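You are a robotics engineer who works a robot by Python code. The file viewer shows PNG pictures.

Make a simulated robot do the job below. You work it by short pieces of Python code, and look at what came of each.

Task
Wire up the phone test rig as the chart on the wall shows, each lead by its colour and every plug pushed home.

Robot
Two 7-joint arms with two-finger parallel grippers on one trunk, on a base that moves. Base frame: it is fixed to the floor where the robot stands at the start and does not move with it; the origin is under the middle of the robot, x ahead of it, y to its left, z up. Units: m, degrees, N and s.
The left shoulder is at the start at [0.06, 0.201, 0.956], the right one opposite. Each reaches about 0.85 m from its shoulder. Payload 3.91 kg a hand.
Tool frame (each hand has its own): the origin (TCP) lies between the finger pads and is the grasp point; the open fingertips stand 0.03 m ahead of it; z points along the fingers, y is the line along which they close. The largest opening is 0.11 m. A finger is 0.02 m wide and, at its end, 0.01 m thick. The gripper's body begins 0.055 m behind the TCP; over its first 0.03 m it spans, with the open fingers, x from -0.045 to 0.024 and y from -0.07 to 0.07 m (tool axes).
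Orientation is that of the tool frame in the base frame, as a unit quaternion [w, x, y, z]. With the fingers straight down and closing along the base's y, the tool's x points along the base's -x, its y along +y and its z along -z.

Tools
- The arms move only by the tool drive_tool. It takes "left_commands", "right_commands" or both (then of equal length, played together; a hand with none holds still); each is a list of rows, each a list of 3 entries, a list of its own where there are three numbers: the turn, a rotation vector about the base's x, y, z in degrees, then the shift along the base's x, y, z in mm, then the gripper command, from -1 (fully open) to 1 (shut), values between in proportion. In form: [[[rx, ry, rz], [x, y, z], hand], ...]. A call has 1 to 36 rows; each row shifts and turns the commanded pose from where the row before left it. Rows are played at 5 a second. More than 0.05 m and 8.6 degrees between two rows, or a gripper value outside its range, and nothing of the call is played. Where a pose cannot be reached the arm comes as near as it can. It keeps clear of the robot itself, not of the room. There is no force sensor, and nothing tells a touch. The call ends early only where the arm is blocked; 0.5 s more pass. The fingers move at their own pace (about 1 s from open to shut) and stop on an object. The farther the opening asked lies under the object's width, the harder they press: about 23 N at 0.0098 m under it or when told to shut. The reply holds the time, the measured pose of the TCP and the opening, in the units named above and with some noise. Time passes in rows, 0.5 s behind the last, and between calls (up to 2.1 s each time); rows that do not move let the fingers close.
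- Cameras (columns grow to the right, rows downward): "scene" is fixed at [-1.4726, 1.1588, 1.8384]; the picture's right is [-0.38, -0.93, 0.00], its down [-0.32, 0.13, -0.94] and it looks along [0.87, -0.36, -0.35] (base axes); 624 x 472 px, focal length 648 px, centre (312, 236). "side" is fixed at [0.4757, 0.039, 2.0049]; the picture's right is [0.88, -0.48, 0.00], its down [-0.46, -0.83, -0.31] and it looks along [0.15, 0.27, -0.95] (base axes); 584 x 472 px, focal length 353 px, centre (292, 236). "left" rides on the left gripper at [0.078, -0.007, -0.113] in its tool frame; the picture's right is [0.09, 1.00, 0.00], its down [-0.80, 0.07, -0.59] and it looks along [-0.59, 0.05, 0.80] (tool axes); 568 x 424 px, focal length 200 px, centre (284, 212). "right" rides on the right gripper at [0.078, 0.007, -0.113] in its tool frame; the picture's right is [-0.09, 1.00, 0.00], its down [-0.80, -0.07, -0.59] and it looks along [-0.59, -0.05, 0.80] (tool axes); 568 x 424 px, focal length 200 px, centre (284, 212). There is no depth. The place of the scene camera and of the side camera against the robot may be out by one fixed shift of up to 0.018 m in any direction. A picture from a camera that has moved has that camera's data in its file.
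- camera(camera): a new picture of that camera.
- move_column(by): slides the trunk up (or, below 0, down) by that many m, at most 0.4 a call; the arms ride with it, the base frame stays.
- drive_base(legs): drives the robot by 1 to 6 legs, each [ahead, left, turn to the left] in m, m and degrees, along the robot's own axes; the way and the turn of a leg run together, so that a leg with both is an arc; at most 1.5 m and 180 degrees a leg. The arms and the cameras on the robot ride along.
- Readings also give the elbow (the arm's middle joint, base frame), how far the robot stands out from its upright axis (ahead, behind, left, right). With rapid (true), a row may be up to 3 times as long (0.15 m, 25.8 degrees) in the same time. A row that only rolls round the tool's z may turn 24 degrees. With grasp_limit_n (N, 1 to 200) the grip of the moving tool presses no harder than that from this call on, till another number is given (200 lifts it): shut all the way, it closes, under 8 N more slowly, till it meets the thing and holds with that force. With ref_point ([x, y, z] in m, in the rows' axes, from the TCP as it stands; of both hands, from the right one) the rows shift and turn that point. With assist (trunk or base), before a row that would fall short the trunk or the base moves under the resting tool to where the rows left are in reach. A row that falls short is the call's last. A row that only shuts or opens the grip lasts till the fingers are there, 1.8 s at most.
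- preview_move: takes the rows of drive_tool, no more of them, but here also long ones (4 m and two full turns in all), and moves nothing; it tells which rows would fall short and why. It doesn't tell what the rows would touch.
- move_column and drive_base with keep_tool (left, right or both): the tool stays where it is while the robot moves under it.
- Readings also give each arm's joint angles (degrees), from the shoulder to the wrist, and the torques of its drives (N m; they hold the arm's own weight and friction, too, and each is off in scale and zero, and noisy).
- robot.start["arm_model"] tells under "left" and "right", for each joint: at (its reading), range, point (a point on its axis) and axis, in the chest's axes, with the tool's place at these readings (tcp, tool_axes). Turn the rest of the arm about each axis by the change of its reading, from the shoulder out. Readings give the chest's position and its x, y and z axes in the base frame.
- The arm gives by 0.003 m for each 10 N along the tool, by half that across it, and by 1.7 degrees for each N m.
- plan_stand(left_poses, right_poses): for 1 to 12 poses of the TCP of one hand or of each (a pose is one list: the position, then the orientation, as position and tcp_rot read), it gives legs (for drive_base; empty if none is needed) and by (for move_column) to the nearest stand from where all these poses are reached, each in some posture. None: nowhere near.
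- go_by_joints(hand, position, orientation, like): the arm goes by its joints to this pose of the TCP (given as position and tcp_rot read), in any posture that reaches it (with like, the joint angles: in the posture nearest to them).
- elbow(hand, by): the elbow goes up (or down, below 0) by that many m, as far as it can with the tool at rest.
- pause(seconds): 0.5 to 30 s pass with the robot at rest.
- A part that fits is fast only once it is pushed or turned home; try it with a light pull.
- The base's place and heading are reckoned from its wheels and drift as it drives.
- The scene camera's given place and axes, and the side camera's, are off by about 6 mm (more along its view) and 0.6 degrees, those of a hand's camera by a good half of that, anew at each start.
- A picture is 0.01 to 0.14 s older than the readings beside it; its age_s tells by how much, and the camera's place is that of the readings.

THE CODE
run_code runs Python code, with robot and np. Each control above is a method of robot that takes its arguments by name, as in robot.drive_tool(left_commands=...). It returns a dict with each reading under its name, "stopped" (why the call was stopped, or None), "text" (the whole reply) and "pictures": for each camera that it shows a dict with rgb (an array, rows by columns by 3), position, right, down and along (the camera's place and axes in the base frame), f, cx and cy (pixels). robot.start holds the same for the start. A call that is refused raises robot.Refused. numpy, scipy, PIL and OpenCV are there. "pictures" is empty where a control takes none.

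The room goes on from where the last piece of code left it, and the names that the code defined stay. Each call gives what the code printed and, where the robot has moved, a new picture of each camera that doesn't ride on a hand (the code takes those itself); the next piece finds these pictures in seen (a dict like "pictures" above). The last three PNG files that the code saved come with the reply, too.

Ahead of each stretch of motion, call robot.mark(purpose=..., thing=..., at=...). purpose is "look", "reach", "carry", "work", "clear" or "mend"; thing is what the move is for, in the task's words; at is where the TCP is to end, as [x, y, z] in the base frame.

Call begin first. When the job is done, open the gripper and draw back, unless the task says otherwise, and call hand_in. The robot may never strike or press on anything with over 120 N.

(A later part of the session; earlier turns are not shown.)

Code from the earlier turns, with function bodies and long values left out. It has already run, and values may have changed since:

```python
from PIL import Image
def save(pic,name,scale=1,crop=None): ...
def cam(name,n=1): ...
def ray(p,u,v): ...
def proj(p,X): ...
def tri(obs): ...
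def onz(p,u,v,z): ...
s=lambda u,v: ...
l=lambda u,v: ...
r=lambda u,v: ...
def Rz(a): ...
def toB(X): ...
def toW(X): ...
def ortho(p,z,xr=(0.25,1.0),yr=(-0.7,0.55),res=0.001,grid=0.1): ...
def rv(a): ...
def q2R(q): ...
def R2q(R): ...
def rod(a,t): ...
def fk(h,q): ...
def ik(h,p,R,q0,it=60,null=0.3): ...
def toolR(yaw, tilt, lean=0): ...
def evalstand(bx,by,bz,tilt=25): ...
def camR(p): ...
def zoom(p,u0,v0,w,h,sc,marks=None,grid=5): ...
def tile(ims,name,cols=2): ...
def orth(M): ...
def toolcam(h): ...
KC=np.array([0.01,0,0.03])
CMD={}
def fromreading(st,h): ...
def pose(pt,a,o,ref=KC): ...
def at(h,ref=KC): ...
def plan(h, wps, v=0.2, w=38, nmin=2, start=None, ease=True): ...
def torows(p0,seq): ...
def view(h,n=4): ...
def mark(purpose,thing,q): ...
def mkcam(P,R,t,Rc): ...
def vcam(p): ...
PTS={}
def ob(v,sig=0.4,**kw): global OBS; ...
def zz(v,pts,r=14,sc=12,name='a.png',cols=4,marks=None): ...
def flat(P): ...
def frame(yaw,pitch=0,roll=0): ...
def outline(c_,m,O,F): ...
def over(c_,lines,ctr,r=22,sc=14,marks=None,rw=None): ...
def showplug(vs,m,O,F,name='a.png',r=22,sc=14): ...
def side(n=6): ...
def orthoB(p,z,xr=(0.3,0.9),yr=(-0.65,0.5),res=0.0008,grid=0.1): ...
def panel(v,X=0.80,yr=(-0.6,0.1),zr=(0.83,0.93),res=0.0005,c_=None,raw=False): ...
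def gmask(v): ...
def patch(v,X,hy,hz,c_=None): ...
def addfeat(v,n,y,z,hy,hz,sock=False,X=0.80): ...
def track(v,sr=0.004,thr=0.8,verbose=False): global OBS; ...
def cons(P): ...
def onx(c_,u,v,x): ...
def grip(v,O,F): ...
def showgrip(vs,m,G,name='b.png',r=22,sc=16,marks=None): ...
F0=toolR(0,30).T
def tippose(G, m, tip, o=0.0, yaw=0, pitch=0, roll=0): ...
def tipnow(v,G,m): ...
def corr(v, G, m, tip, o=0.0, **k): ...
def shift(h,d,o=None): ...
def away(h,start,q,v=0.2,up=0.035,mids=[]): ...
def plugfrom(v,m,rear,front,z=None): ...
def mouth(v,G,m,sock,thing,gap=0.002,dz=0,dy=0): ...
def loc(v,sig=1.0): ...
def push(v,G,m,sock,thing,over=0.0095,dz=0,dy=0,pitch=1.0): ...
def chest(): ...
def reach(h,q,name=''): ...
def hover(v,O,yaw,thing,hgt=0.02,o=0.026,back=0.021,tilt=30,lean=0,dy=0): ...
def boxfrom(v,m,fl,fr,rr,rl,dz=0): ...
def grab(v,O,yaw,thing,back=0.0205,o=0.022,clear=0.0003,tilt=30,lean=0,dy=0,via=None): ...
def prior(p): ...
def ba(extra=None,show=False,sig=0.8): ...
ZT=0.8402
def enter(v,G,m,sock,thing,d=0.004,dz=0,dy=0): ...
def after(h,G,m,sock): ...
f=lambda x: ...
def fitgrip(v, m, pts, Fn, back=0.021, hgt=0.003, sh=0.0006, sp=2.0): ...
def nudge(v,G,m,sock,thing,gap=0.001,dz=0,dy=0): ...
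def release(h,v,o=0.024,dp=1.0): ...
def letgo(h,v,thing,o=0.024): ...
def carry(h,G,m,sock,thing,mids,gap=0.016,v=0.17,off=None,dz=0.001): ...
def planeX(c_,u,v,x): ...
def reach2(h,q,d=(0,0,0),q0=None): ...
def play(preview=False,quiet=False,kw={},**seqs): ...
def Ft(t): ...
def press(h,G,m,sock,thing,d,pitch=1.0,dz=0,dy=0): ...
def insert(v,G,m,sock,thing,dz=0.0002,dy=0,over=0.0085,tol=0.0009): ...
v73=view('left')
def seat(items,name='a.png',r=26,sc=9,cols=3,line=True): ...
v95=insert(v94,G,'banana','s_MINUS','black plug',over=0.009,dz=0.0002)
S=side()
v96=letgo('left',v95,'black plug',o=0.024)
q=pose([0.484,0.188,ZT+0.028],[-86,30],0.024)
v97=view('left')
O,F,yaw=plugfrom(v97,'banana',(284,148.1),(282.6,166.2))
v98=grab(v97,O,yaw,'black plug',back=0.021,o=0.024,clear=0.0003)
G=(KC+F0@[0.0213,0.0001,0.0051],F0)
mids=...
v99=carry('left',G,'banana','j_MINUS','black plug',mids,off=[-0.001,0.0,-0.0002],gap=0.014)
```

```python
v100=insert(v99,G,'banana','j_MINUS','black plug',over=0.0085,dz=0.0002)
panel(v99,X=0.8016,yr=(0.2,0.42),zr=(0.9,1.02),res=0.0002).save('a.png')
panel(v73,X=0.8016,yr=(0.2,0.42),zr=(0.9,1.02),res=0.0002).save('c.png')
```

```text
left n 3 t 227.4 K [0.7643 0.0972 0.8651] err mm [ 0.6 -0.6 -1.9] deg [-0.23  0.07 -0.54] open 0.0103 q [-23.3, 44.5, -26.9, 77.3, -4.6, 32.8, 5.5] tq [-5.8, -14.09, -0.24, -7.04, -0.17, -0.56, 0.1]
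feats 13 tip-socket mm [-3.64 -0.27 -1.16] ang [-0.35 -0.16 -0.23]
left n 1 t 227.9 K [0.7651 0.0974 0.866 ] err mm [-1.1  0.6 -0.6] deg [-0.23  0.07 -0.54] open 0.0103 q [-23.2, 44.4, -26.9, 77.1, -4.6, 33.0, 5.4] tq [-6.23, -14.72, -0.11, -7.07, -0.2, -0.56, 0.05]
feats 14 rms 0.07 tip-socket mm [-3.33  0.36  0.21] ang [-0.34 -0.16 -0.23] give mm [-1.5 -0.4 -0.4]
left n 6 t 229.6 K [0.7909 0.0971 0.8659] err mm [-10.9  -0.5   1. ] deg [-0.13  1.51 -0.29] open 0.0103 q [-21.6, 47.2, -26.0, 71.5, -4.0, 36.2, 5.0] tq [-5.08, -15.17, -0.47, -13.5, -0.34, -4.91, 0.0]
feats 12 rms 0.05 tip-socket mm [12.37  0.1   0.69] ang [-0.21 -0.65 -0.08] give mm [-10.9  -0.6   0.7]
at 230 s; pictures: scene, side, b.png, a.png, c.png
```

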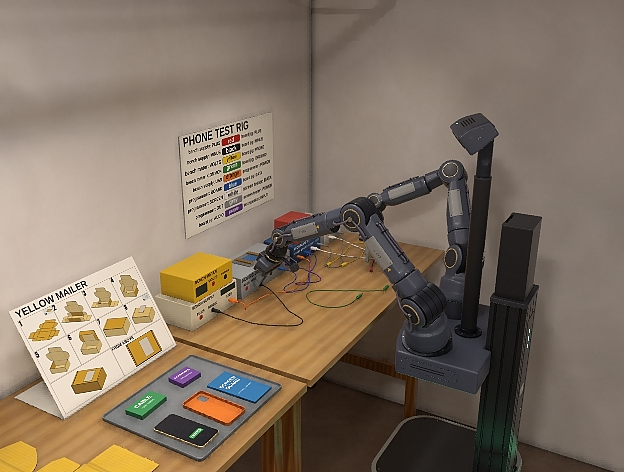

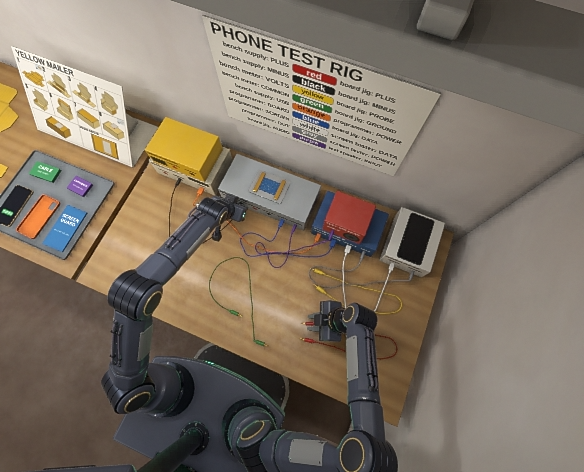

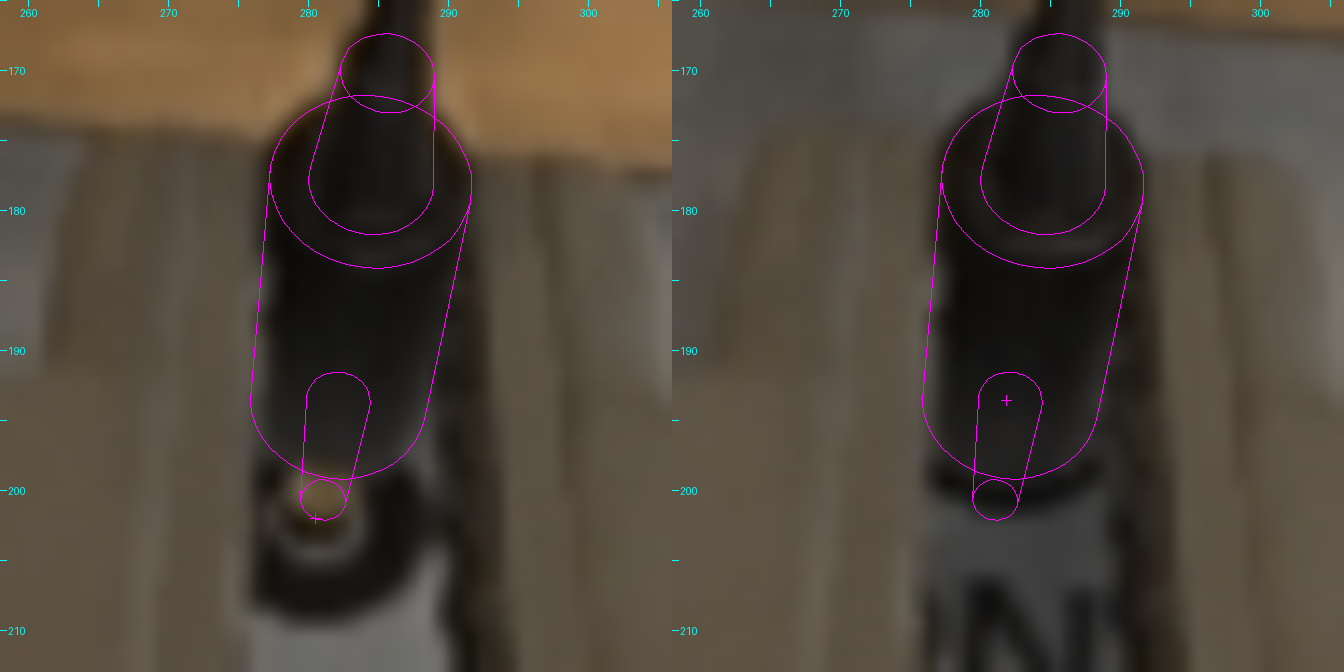

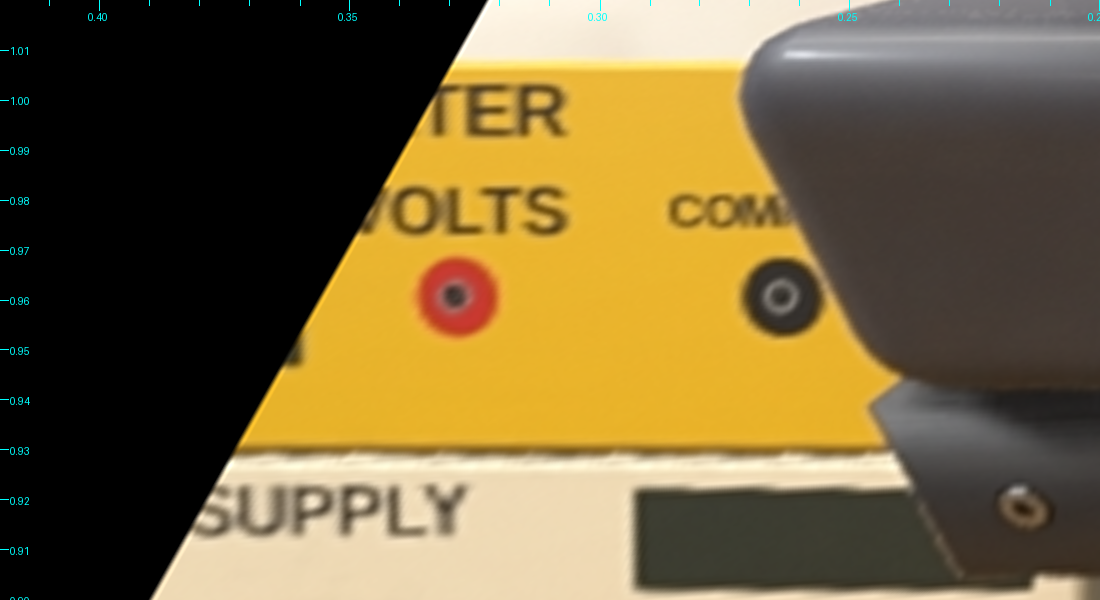

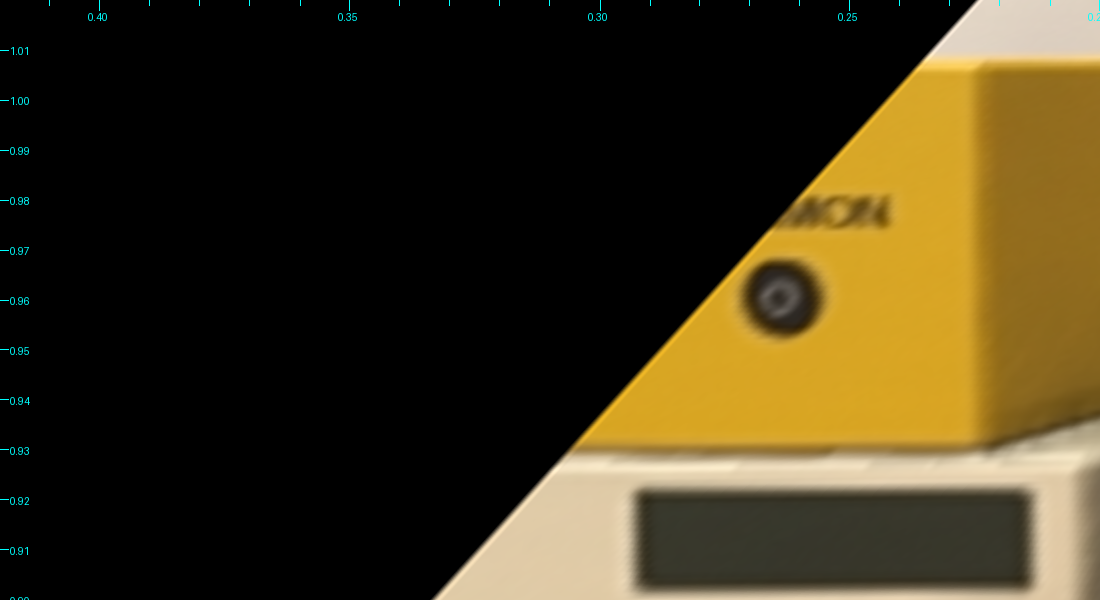

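```python
XM=0.8016
addfeat(v99,'m_VOLTS',0.3285,0.9607,0.0095,0.0095,False,X=XM)
addfeat(v99,'m_COMMON',0.2635,0.9607,0.0085,0.009,False,X=XM)
addfeat(v99,'m_lts',0.316,0.978,0.011,0.006,False,X=XM)
addfeat(v99,'m_co',0.279,0.978,0.008,0.005,False,X=XM)
addfeat(v99,'s_ply',0.337,0.918,0.012,0.006,False,X=XM)
addfeat(v99,'s_disp',0.291,0.912,0.006,0.012,False,X=XM)
v101=letgo('left',v100,'black plug',o=0.024)
S=side(); orthoB(S,ZT+0.006,xr=(0.36,0.66),yr=(-0.25,0.15),res=0.0004,grid=0.02).save('c.png')
seat([(v101,'j_MINUS','banana'),(v99,'s_MINUS','banana'),(v99,'s_USB','usba'),(v99,'j_DATA','usbc')],'b.png',sc=10,r=30,cols=2)
q=pose([0.401,-0.146,ZT+0.028],[-88,30],0.024); reach('left',q)
L=away('left',CMD['left'],q,v=0.24,up=0.045,mids=[pose([0.62,0.03,0.93],[-35,30],0.024),pose([0.43,-0.125,0.90],[-82,30],0.024)])
play(left=L,preview=True)
```

```text
masked template m_COMMON
masked template m_lts
masked template m_co
         left err 0.000 margin 28 [-22.  22.  20. 124.  -1.  28. -48.] elbow [0.28 0.18 1.27]
18 every row is in reach
at 231 s; pictures: scene, side, c.png, b.png
```

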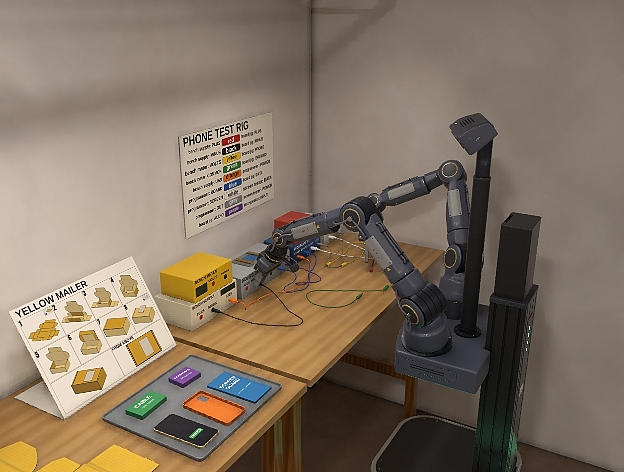

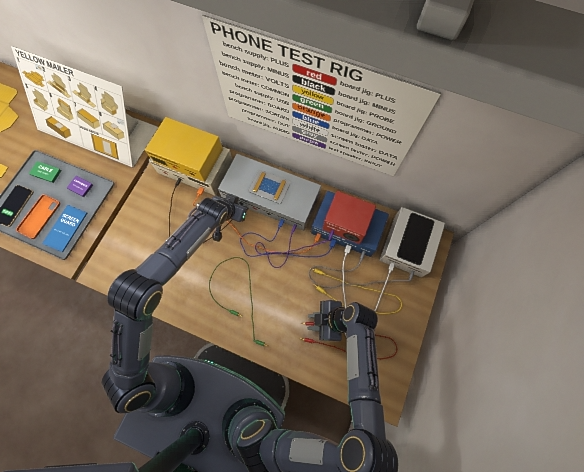

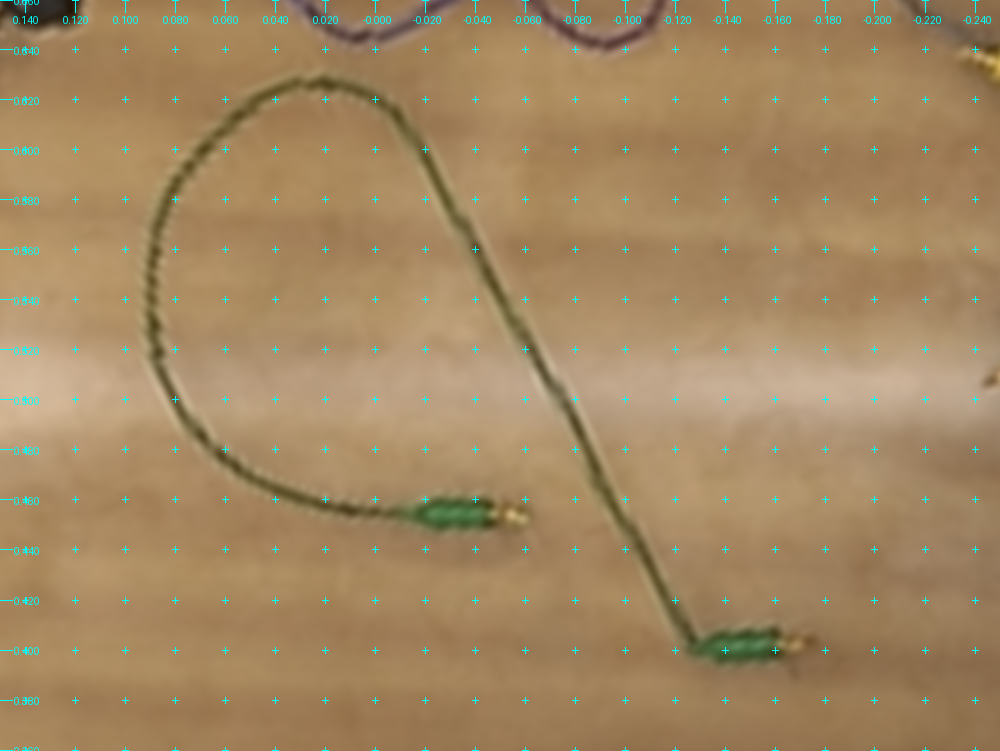

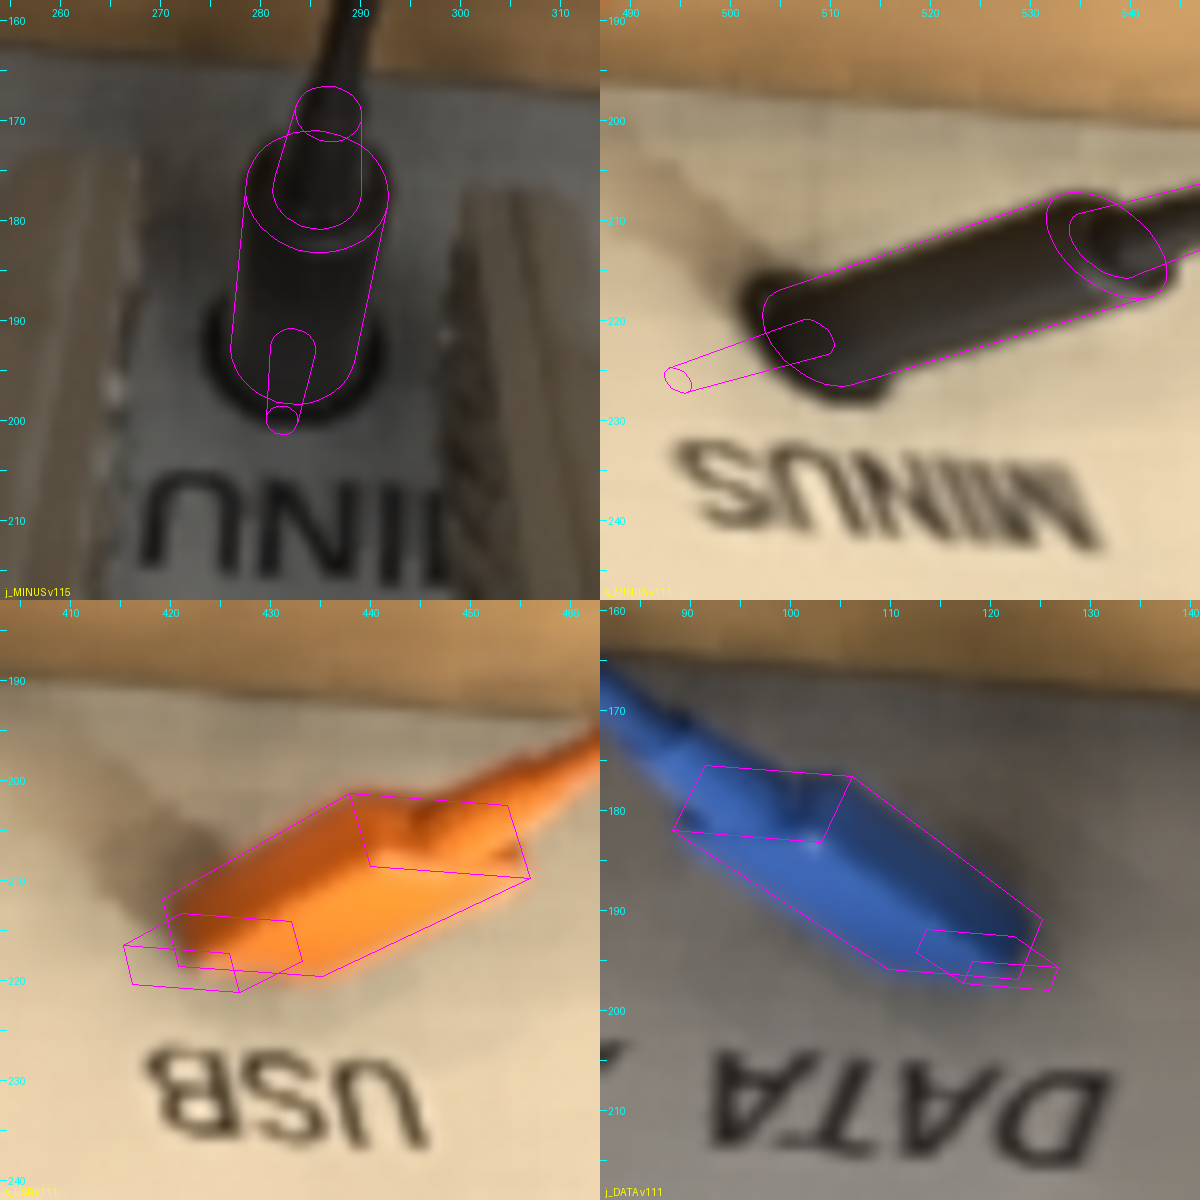

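```python
mark('reach','green plug',q)
play(left=L)
v102=view('left'); print(track(v102)); loc(v102); save(v102,'a.png',2)
zoom(v102,255,125,60,60,12).save('b.png')
```

```text
left n 18 t 235.1 K [ 0.401  -0.146   0.8682] err mm [-1.7  0.6  0.6] deg [-0.12 -0.07 -0.22] open 0.0245 q [-29.9, 21.7, 10.6, 123.7, 6.9, 27.9, -54.9] tq [-2.47, -7.32, 1.92, -5.76, 0.13, -0.42, 0.02]
7
at 235 s; pictures: scene, side, a.png, b.png
```

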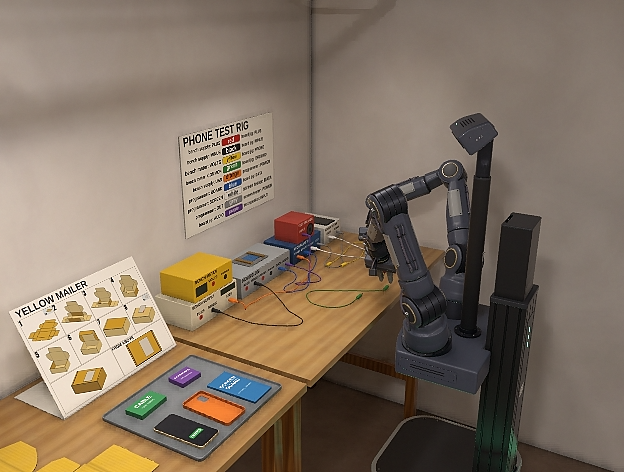

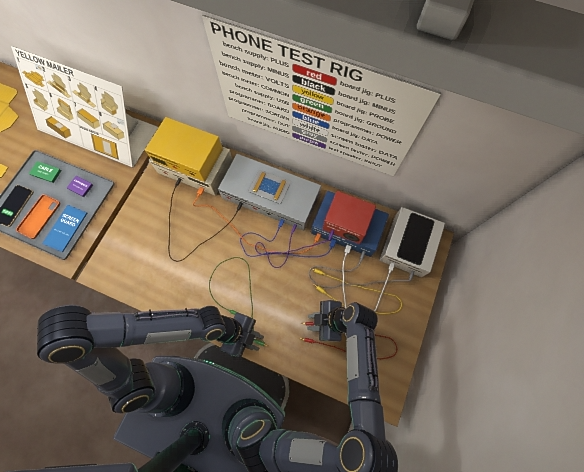

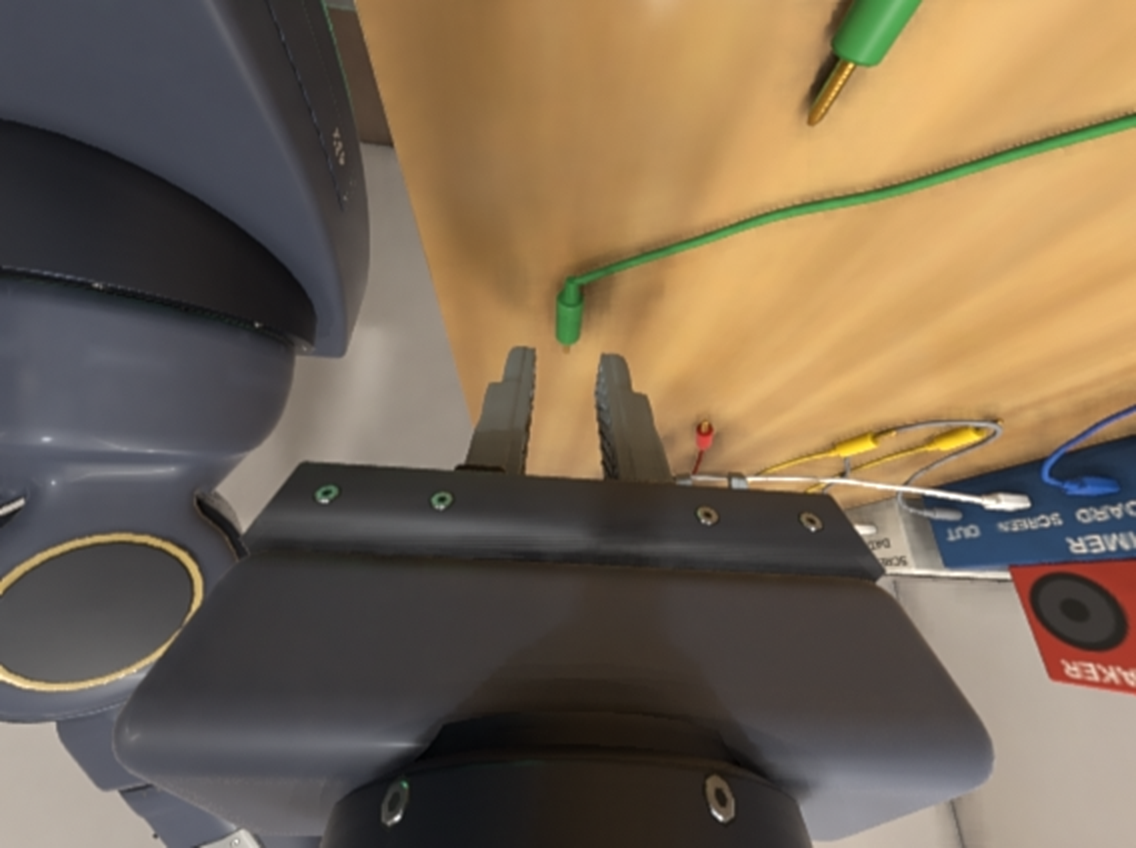

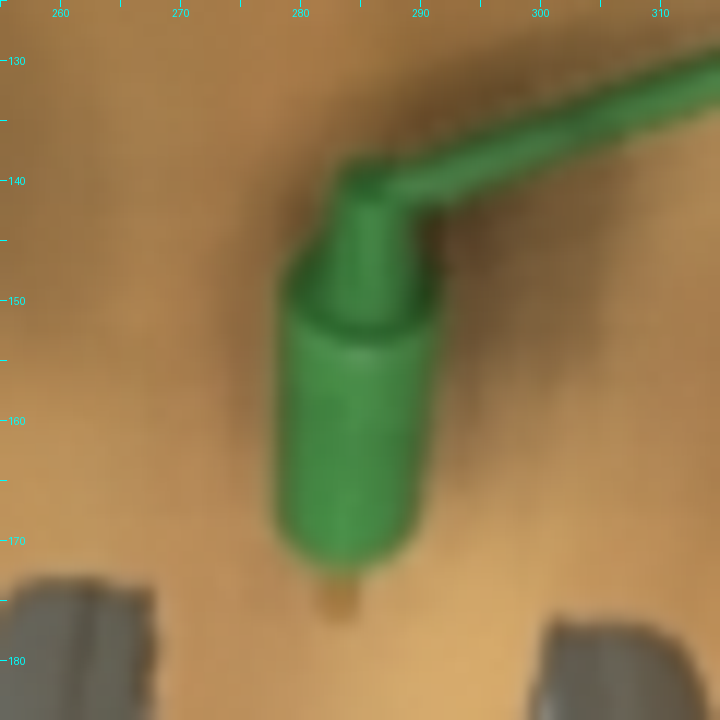

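```python
O,F,yaw=plugfrom(v102,'banana',(285.2,149.7),(283.7,167.8))
v103=grab(v102,O,yaw,'green plug',back=0.021,o=0.024,clear=0.0003)
G=(KC+F0@[0.0213,0.0001,0.005],F0)
showgrip([v103],'banana',G,r=26,sc=16)
```

```text
len 0.025 yaw -86.5 O [ 0.4013 -0.1669  0.8457]
left n 5 t 237.0 K [ 0.4007 -0.1475  0.8399] err mm [-0.3 -1.4 -0.1] deg [-0.09 -0.06 -0.33] open 0.0108 q [-29.3, 26.0, 10.2, 125.9, 6.7, 21.0, -55.1] tq [-3.34, -8.2, 1.8, -4.8, 0.02, -0.26, 0.1]
K [ 0.4    -0.1469  0.8393]
at 237 s; pictures: scene, side, b.png
```

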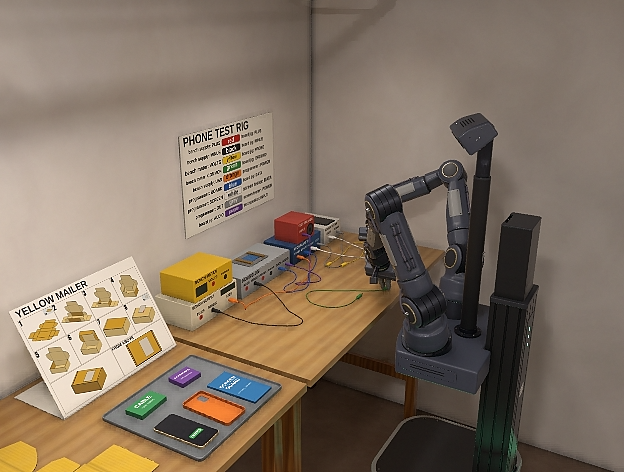

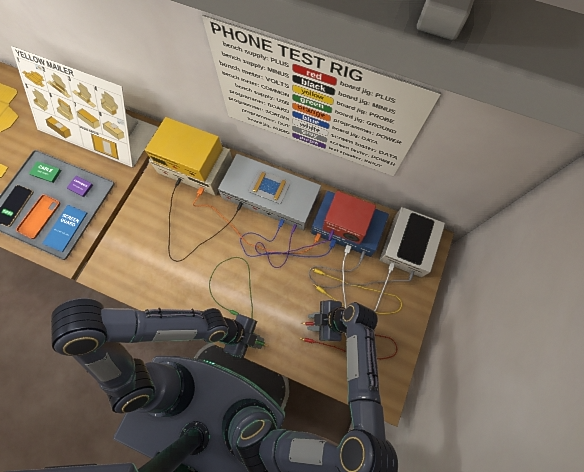

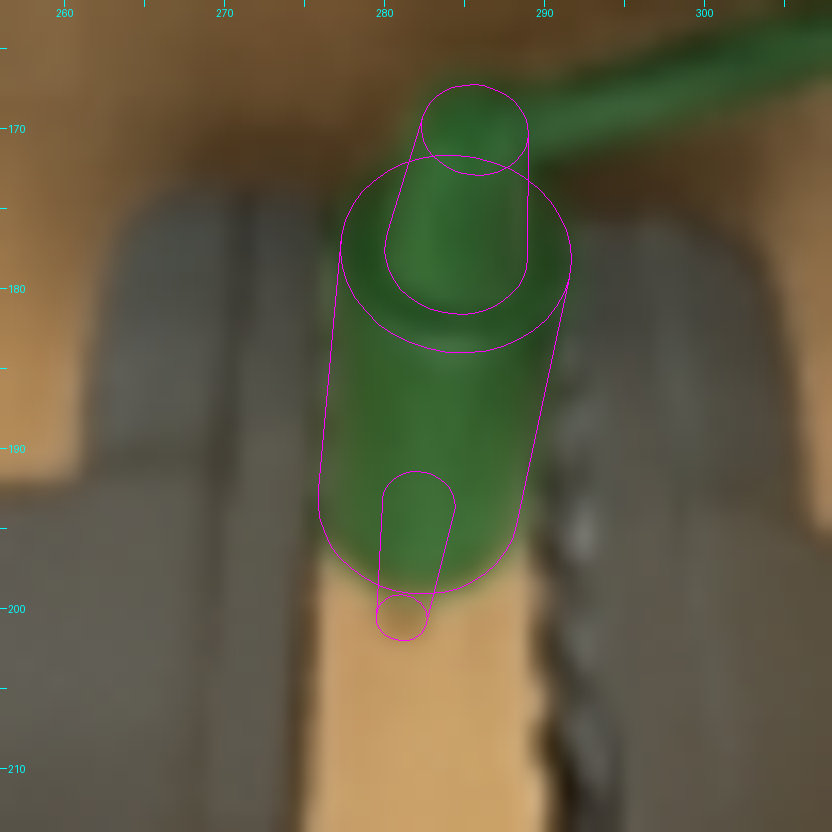

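```python
G=(KC+F0@[0.022,0.0001,0.0047],F0)
mids=[dict(pose([0.415,-0.142,0.895],[-82,30],0),v=0.13),pose([0.51,-0.08,1.0],[-55,30],0),pose([0.635,0.10,1.03],[-20,30],0),pose([0.712,0.24,0.985],[-3,30],0)]
v104=carry('left',G,'banana','m_COMMON','green plug',mids,off=[-0.001,0.0,-0.0003],gap=0.016,v=0.22)
```

```text
every row is in reach
left n 20 t 242.0 K [0.7506 0.2634 0.9573] err mm [-0.3 -0.9 -0.3] deg [-0.26  0.05 -0.4 ] open 0.0108 q [-5.2, 32.6, -21.6, 66.9, -0.3, 48.9, -15.5] tq [-5.76, -13.95, 0.5, -7.19, -0.07, -0.47, 0.1]
feats 21 tip-socket mm [-16.58  -0.32   0.52] ang [-0.37 -0.17 -0.24]
at 242 s; pictures: scene, side, b.png, a.png
```

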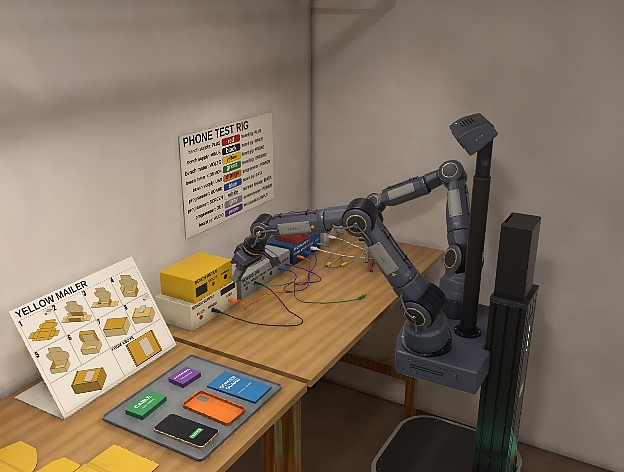

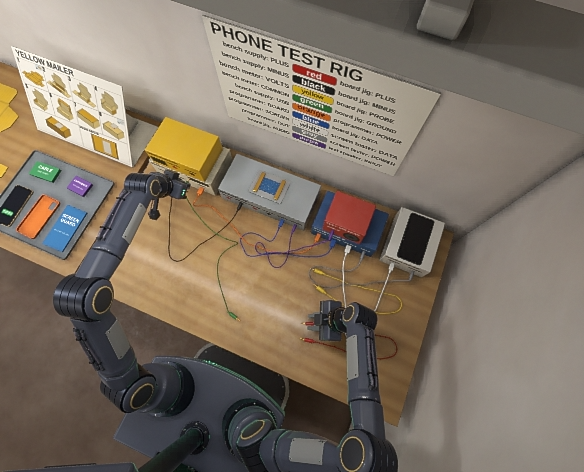

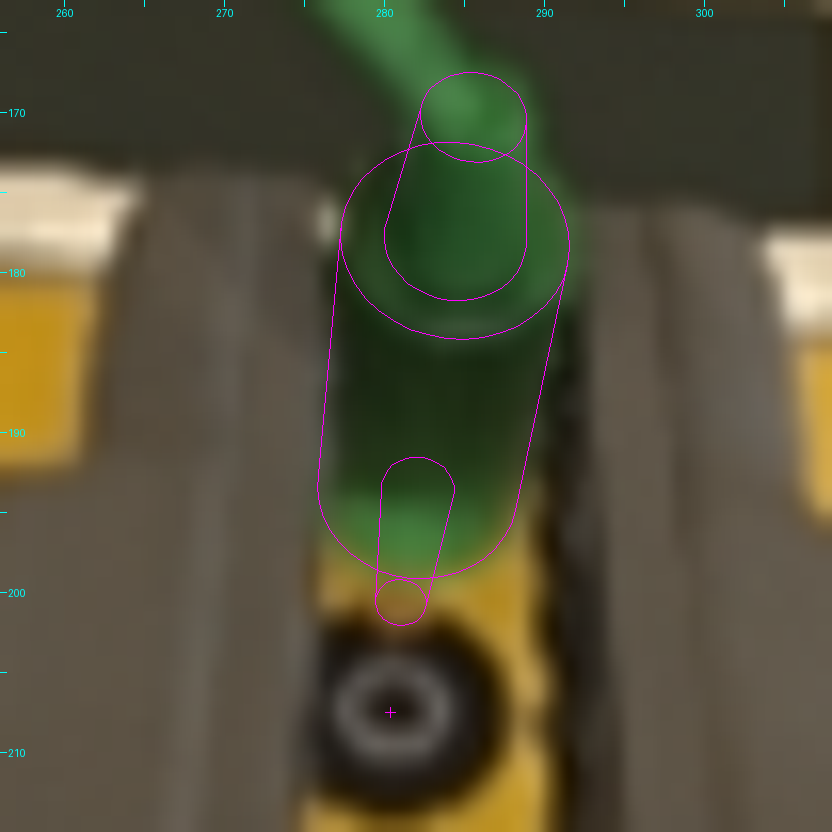

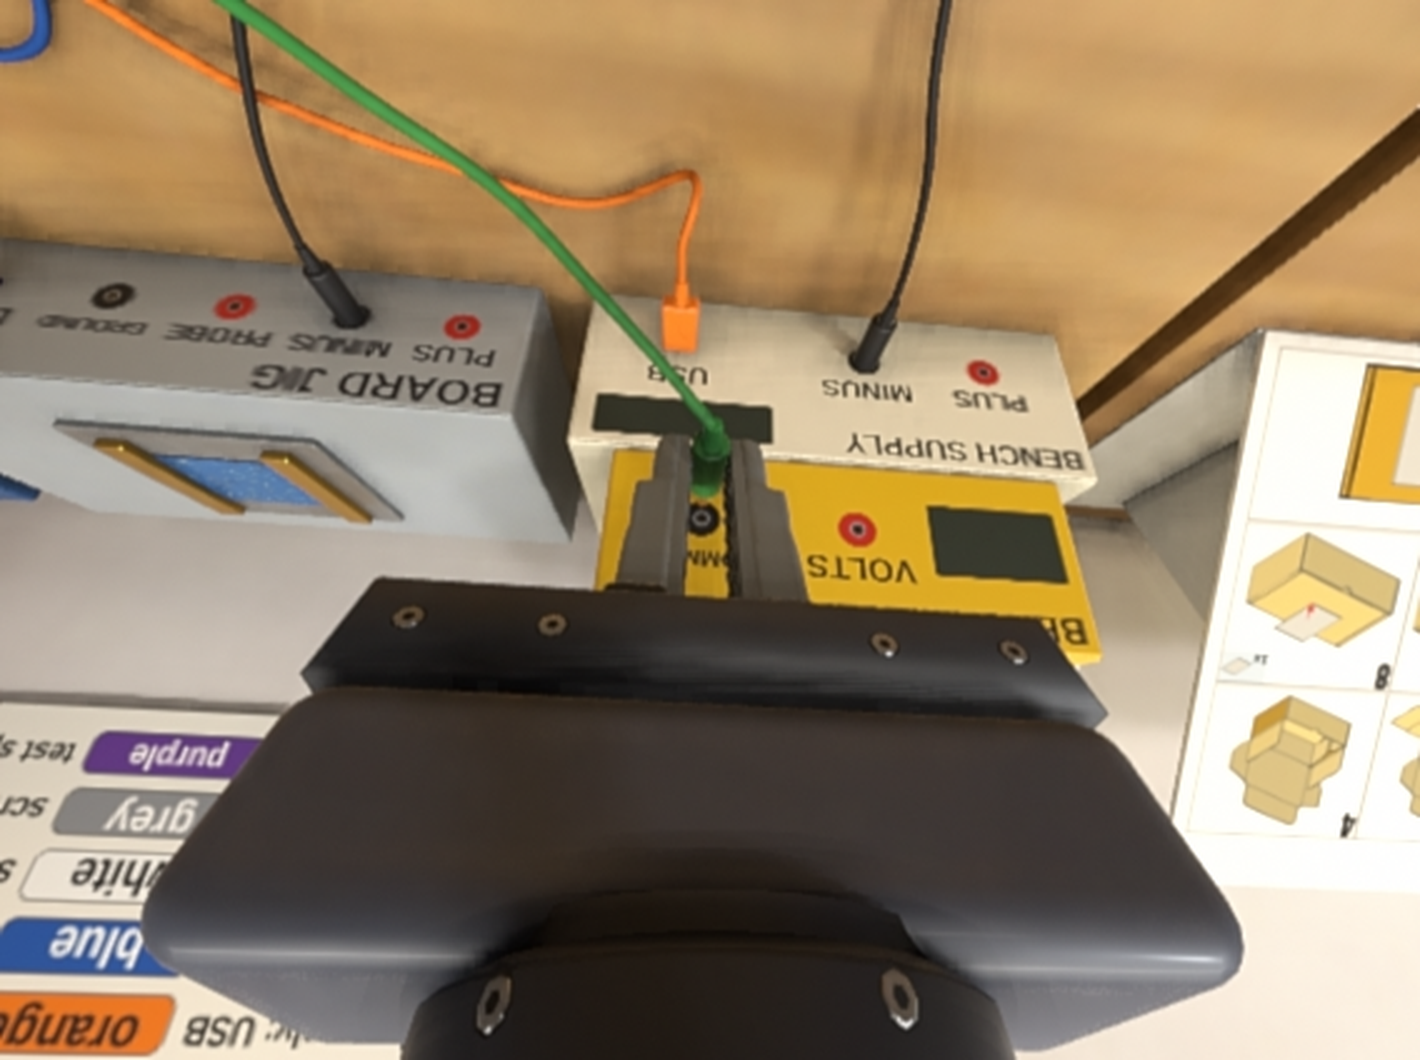

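```python
PTS['m_COMMON']=PTS['m_COMMON']+[0,0.0002,-0.0001]
v105=insert(v104,G,'banana','m_COMMON','green plug',over=0.008,dz=0.0002)
S=side(); orthoB(S,ZT+0.006,xr=(0.38,0.82),yr=(-0.2,0.35),res=0.0005,grid=0.05).save('c.png')
```

```text
left n 3 t 243.1 K [0.7642 0.2639 0.9569] err mm [-0.2 -1.3 -1.4] deg [-0.26  0.05 -0.4 ] open 0.0108 q [-4.5, 35.0, -21.2, 63.0, 0.2, 50.5, -15.4] tq [-5.56, -14.02, 0.7, -7.73, -0.02, -0.51, 0.1]
feats 23 tip-socket mm [-3.57 -0.5   0.8 ] ang [-0.36 -0.18 -0.23]
left n 6 t 244.5 K [0.7897 0.2643 0.9564] err mm [-7.9 -2.  -1.2] deg [-0.06  1.71 -0.27] open 0.0108 q [-3.3, 39.0, -20.7, 56.3, 0.7, 53.6, -15.1] tq [-7.77, -15.41, 2.06, -12.99, 0.53, -4.96, 0.11]
feats 21 rms 0.08 tip-socket mm [13.99 -0.02 -0.  ] ang [-0.24 -0.72 -0.16] give mm [-9.3 -0.4  0.1]
at 244 s; pictures: scene, side, b.png, c.png
```

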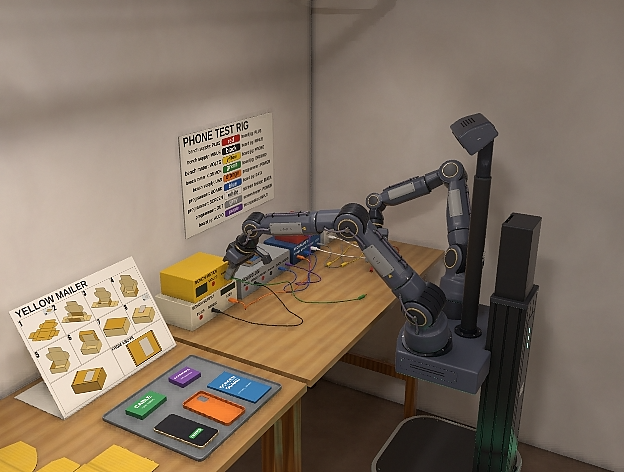

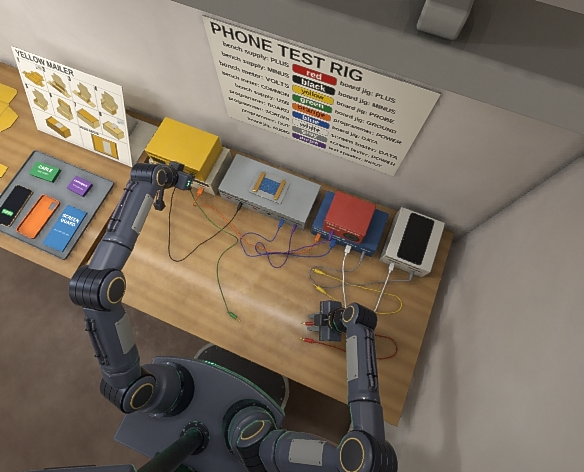

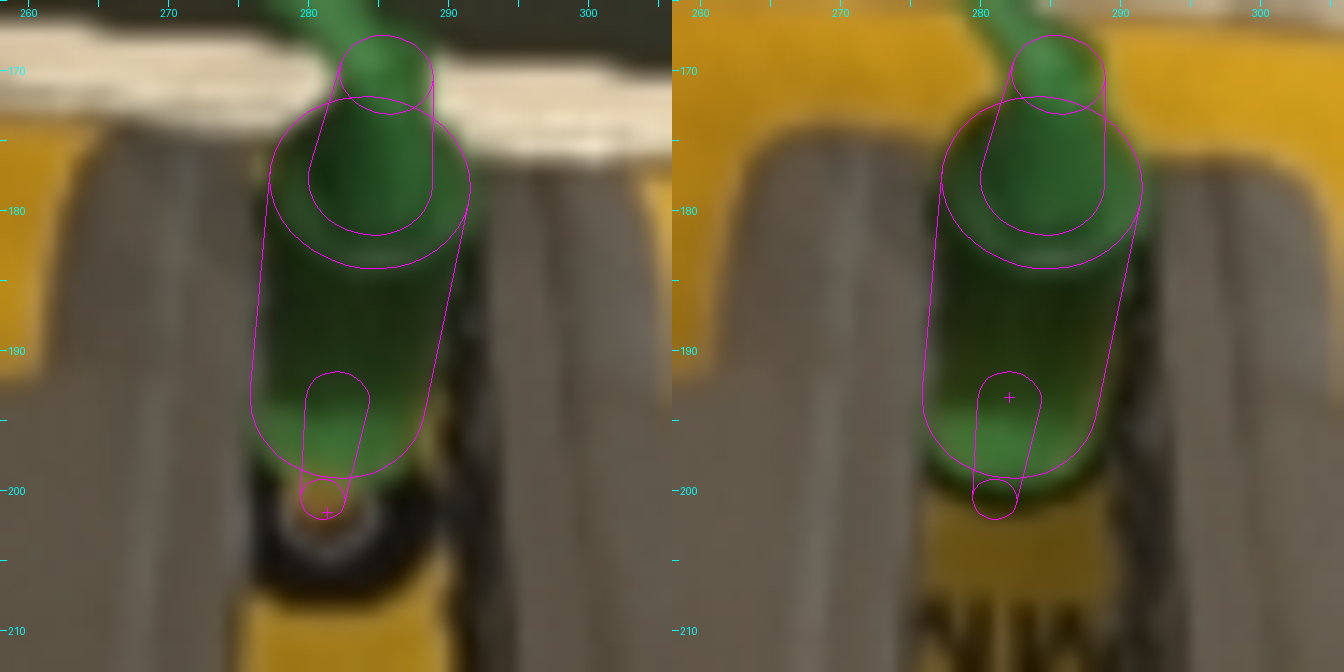

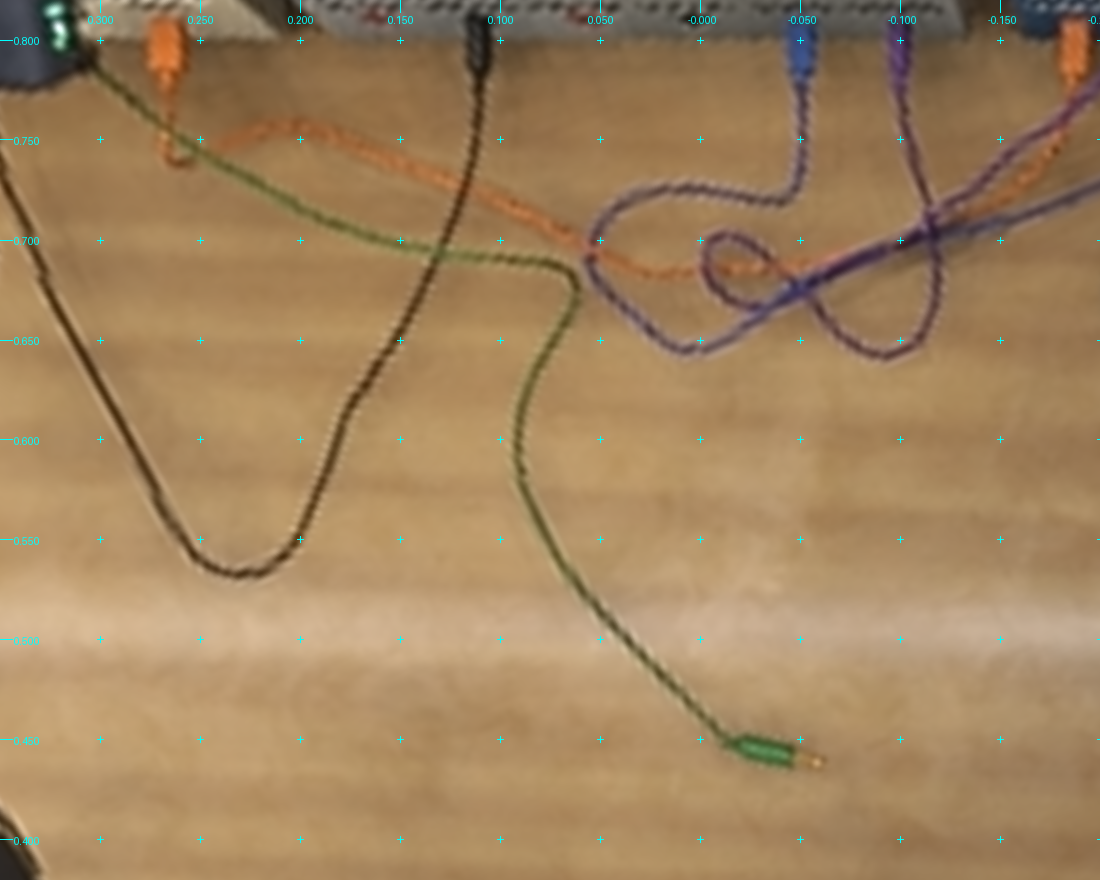

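```python
v106=letgo('left',v105,'green plug',o=0.024)
q=pose([0.4455,-0.031,ZT+0.028],[-103,30],0.024); reach('left',q)
L=away('left',CMD['left'],q,v=0.24,up=0.04,mids=[pose([0.62,0.14,0.99],[-42,30],0.024),pose([0.465,-0.015,0.905],[-96,30],0.024)])
mark('reach','green plug',q)
play(left=L,preview=True); play(left=L)
v107=view('left'); print(track(v107)); loc(v107); save(v107,'a.png',2)
seat([(v106,'m_COMMON','banana')],'b.png',sc=12,r=30,cols=1)
tile([Image.open('b.png').copy(),zoom(v107,255,125,60,60,12)],'b.png',2)
```

```text
left err 0.000 margin 34 [  2.  19.  20. 118.   6.  48. -89.] elbow [0.27 0.23 1.25]
20 every row is in reach
left n 20 t 250.6 K [ 0.4455 -0.031   0.8682] err mm [-0.5 -1.  -0.7] deg [-0.04  0.24 -0.34] open 0.024 q [-9.0, 18.3, 7.6, 118.3, 11.2, 48.0, -93.7] tq [-3.74, -7.88, 2.13, -5.12, 0.27, -0.08, 0.13]
5
at 251 s; pictures: scene, side, a.png, b.png
```

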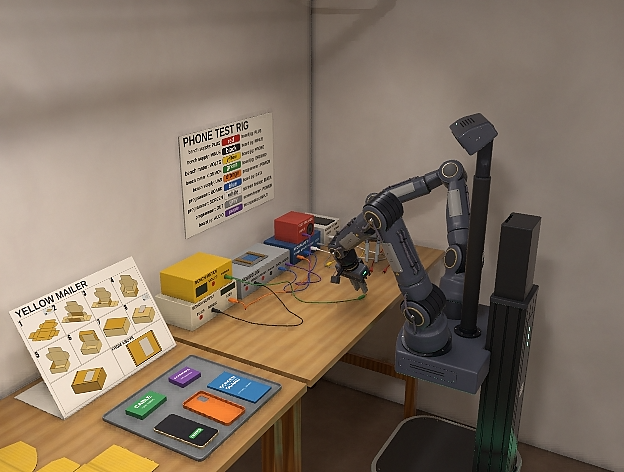

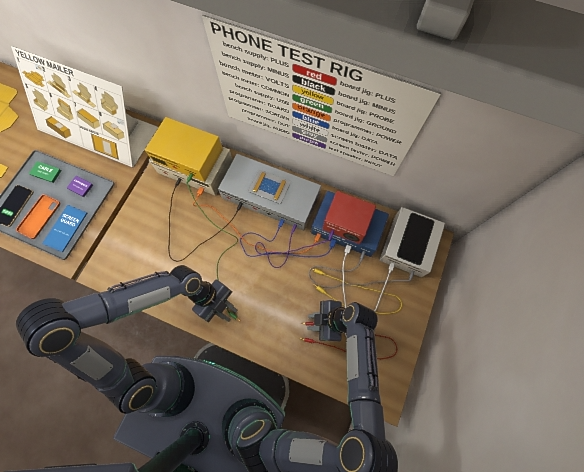

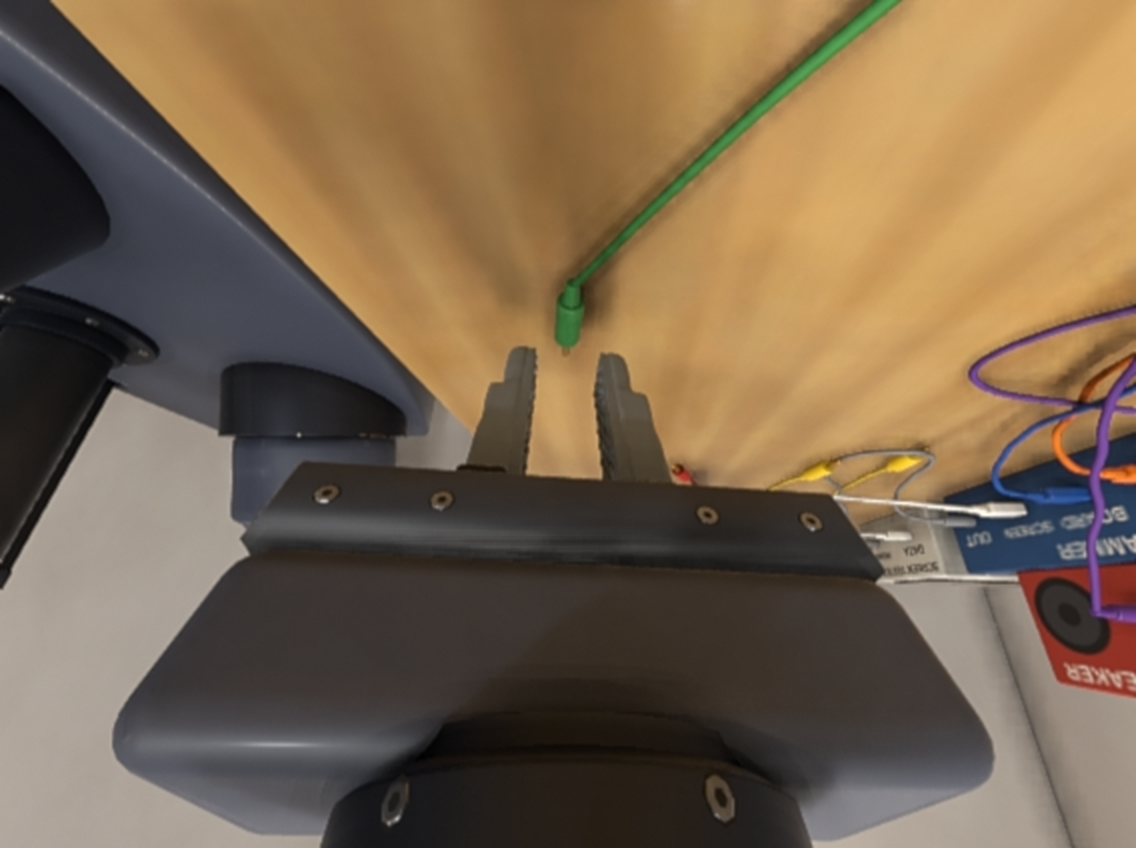

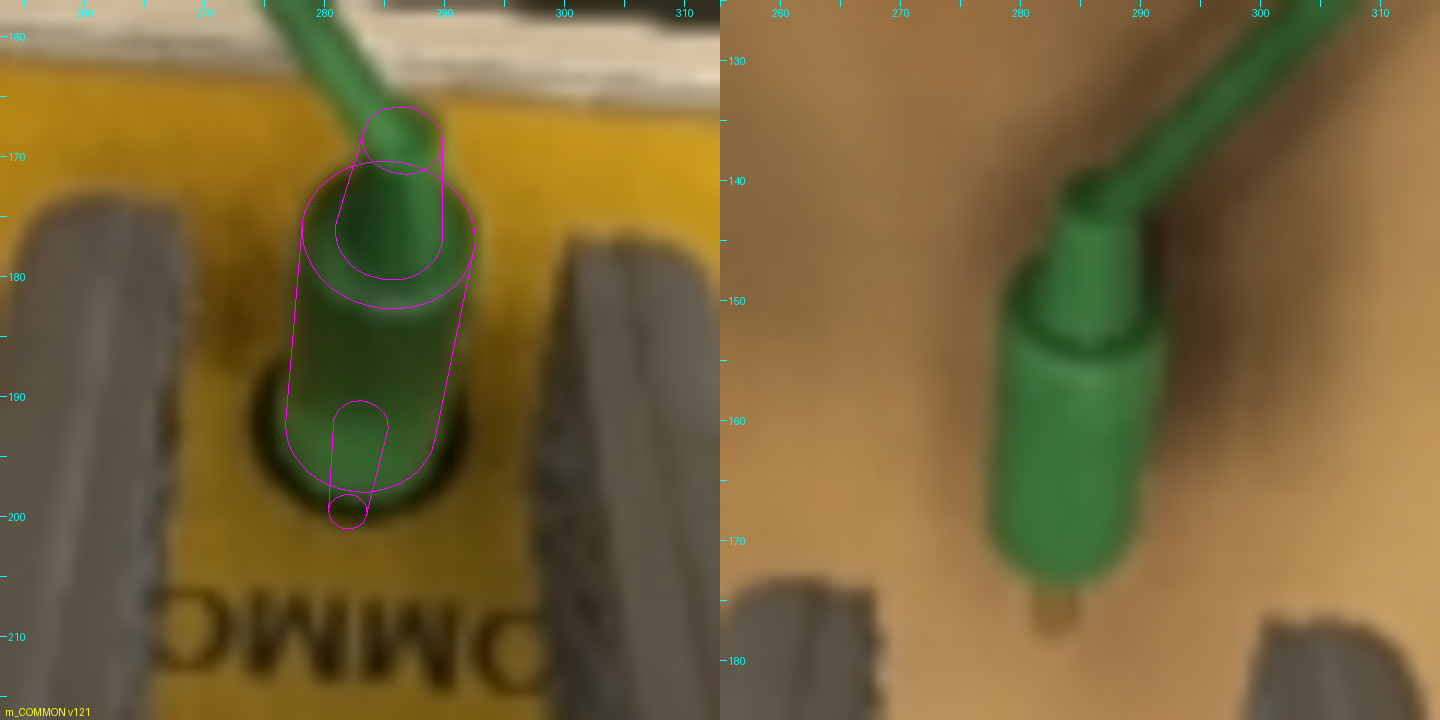

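```python
O,F,yaw=plugfrom(v107,'banana',(285.3,151),(283.3,169.3))
v108=grab(v107,O,yaw,'green plug',back=0.021,o=0.024,clear=0.0003)
G=(KC+F0@[0.022,0.0001,0.0047],F0)
showgrip([v108],'banana',G,r=26,sc=16)
```

```text
len 0.0254 yaw -102.5 O [ 0.4409 -0.0526  0.8457]
left n 5 t 252.3 K [ 0.445  -0.0327  0.8412] err mm [-1.1 -1.  -0.8] deg [-0.04  0.17 -0.14] open 0.0106 q [-9.7, 21.5, 5.2, 120.3, 12.8, 43.1, -96.7] tq [-3.45, -8.49, 1.92, -4.9, 0.21, 0.0, 0.07]
K [ 0.4445 -0.032   0.8405]
at 252 s; pictures: scene, side, b.png
```

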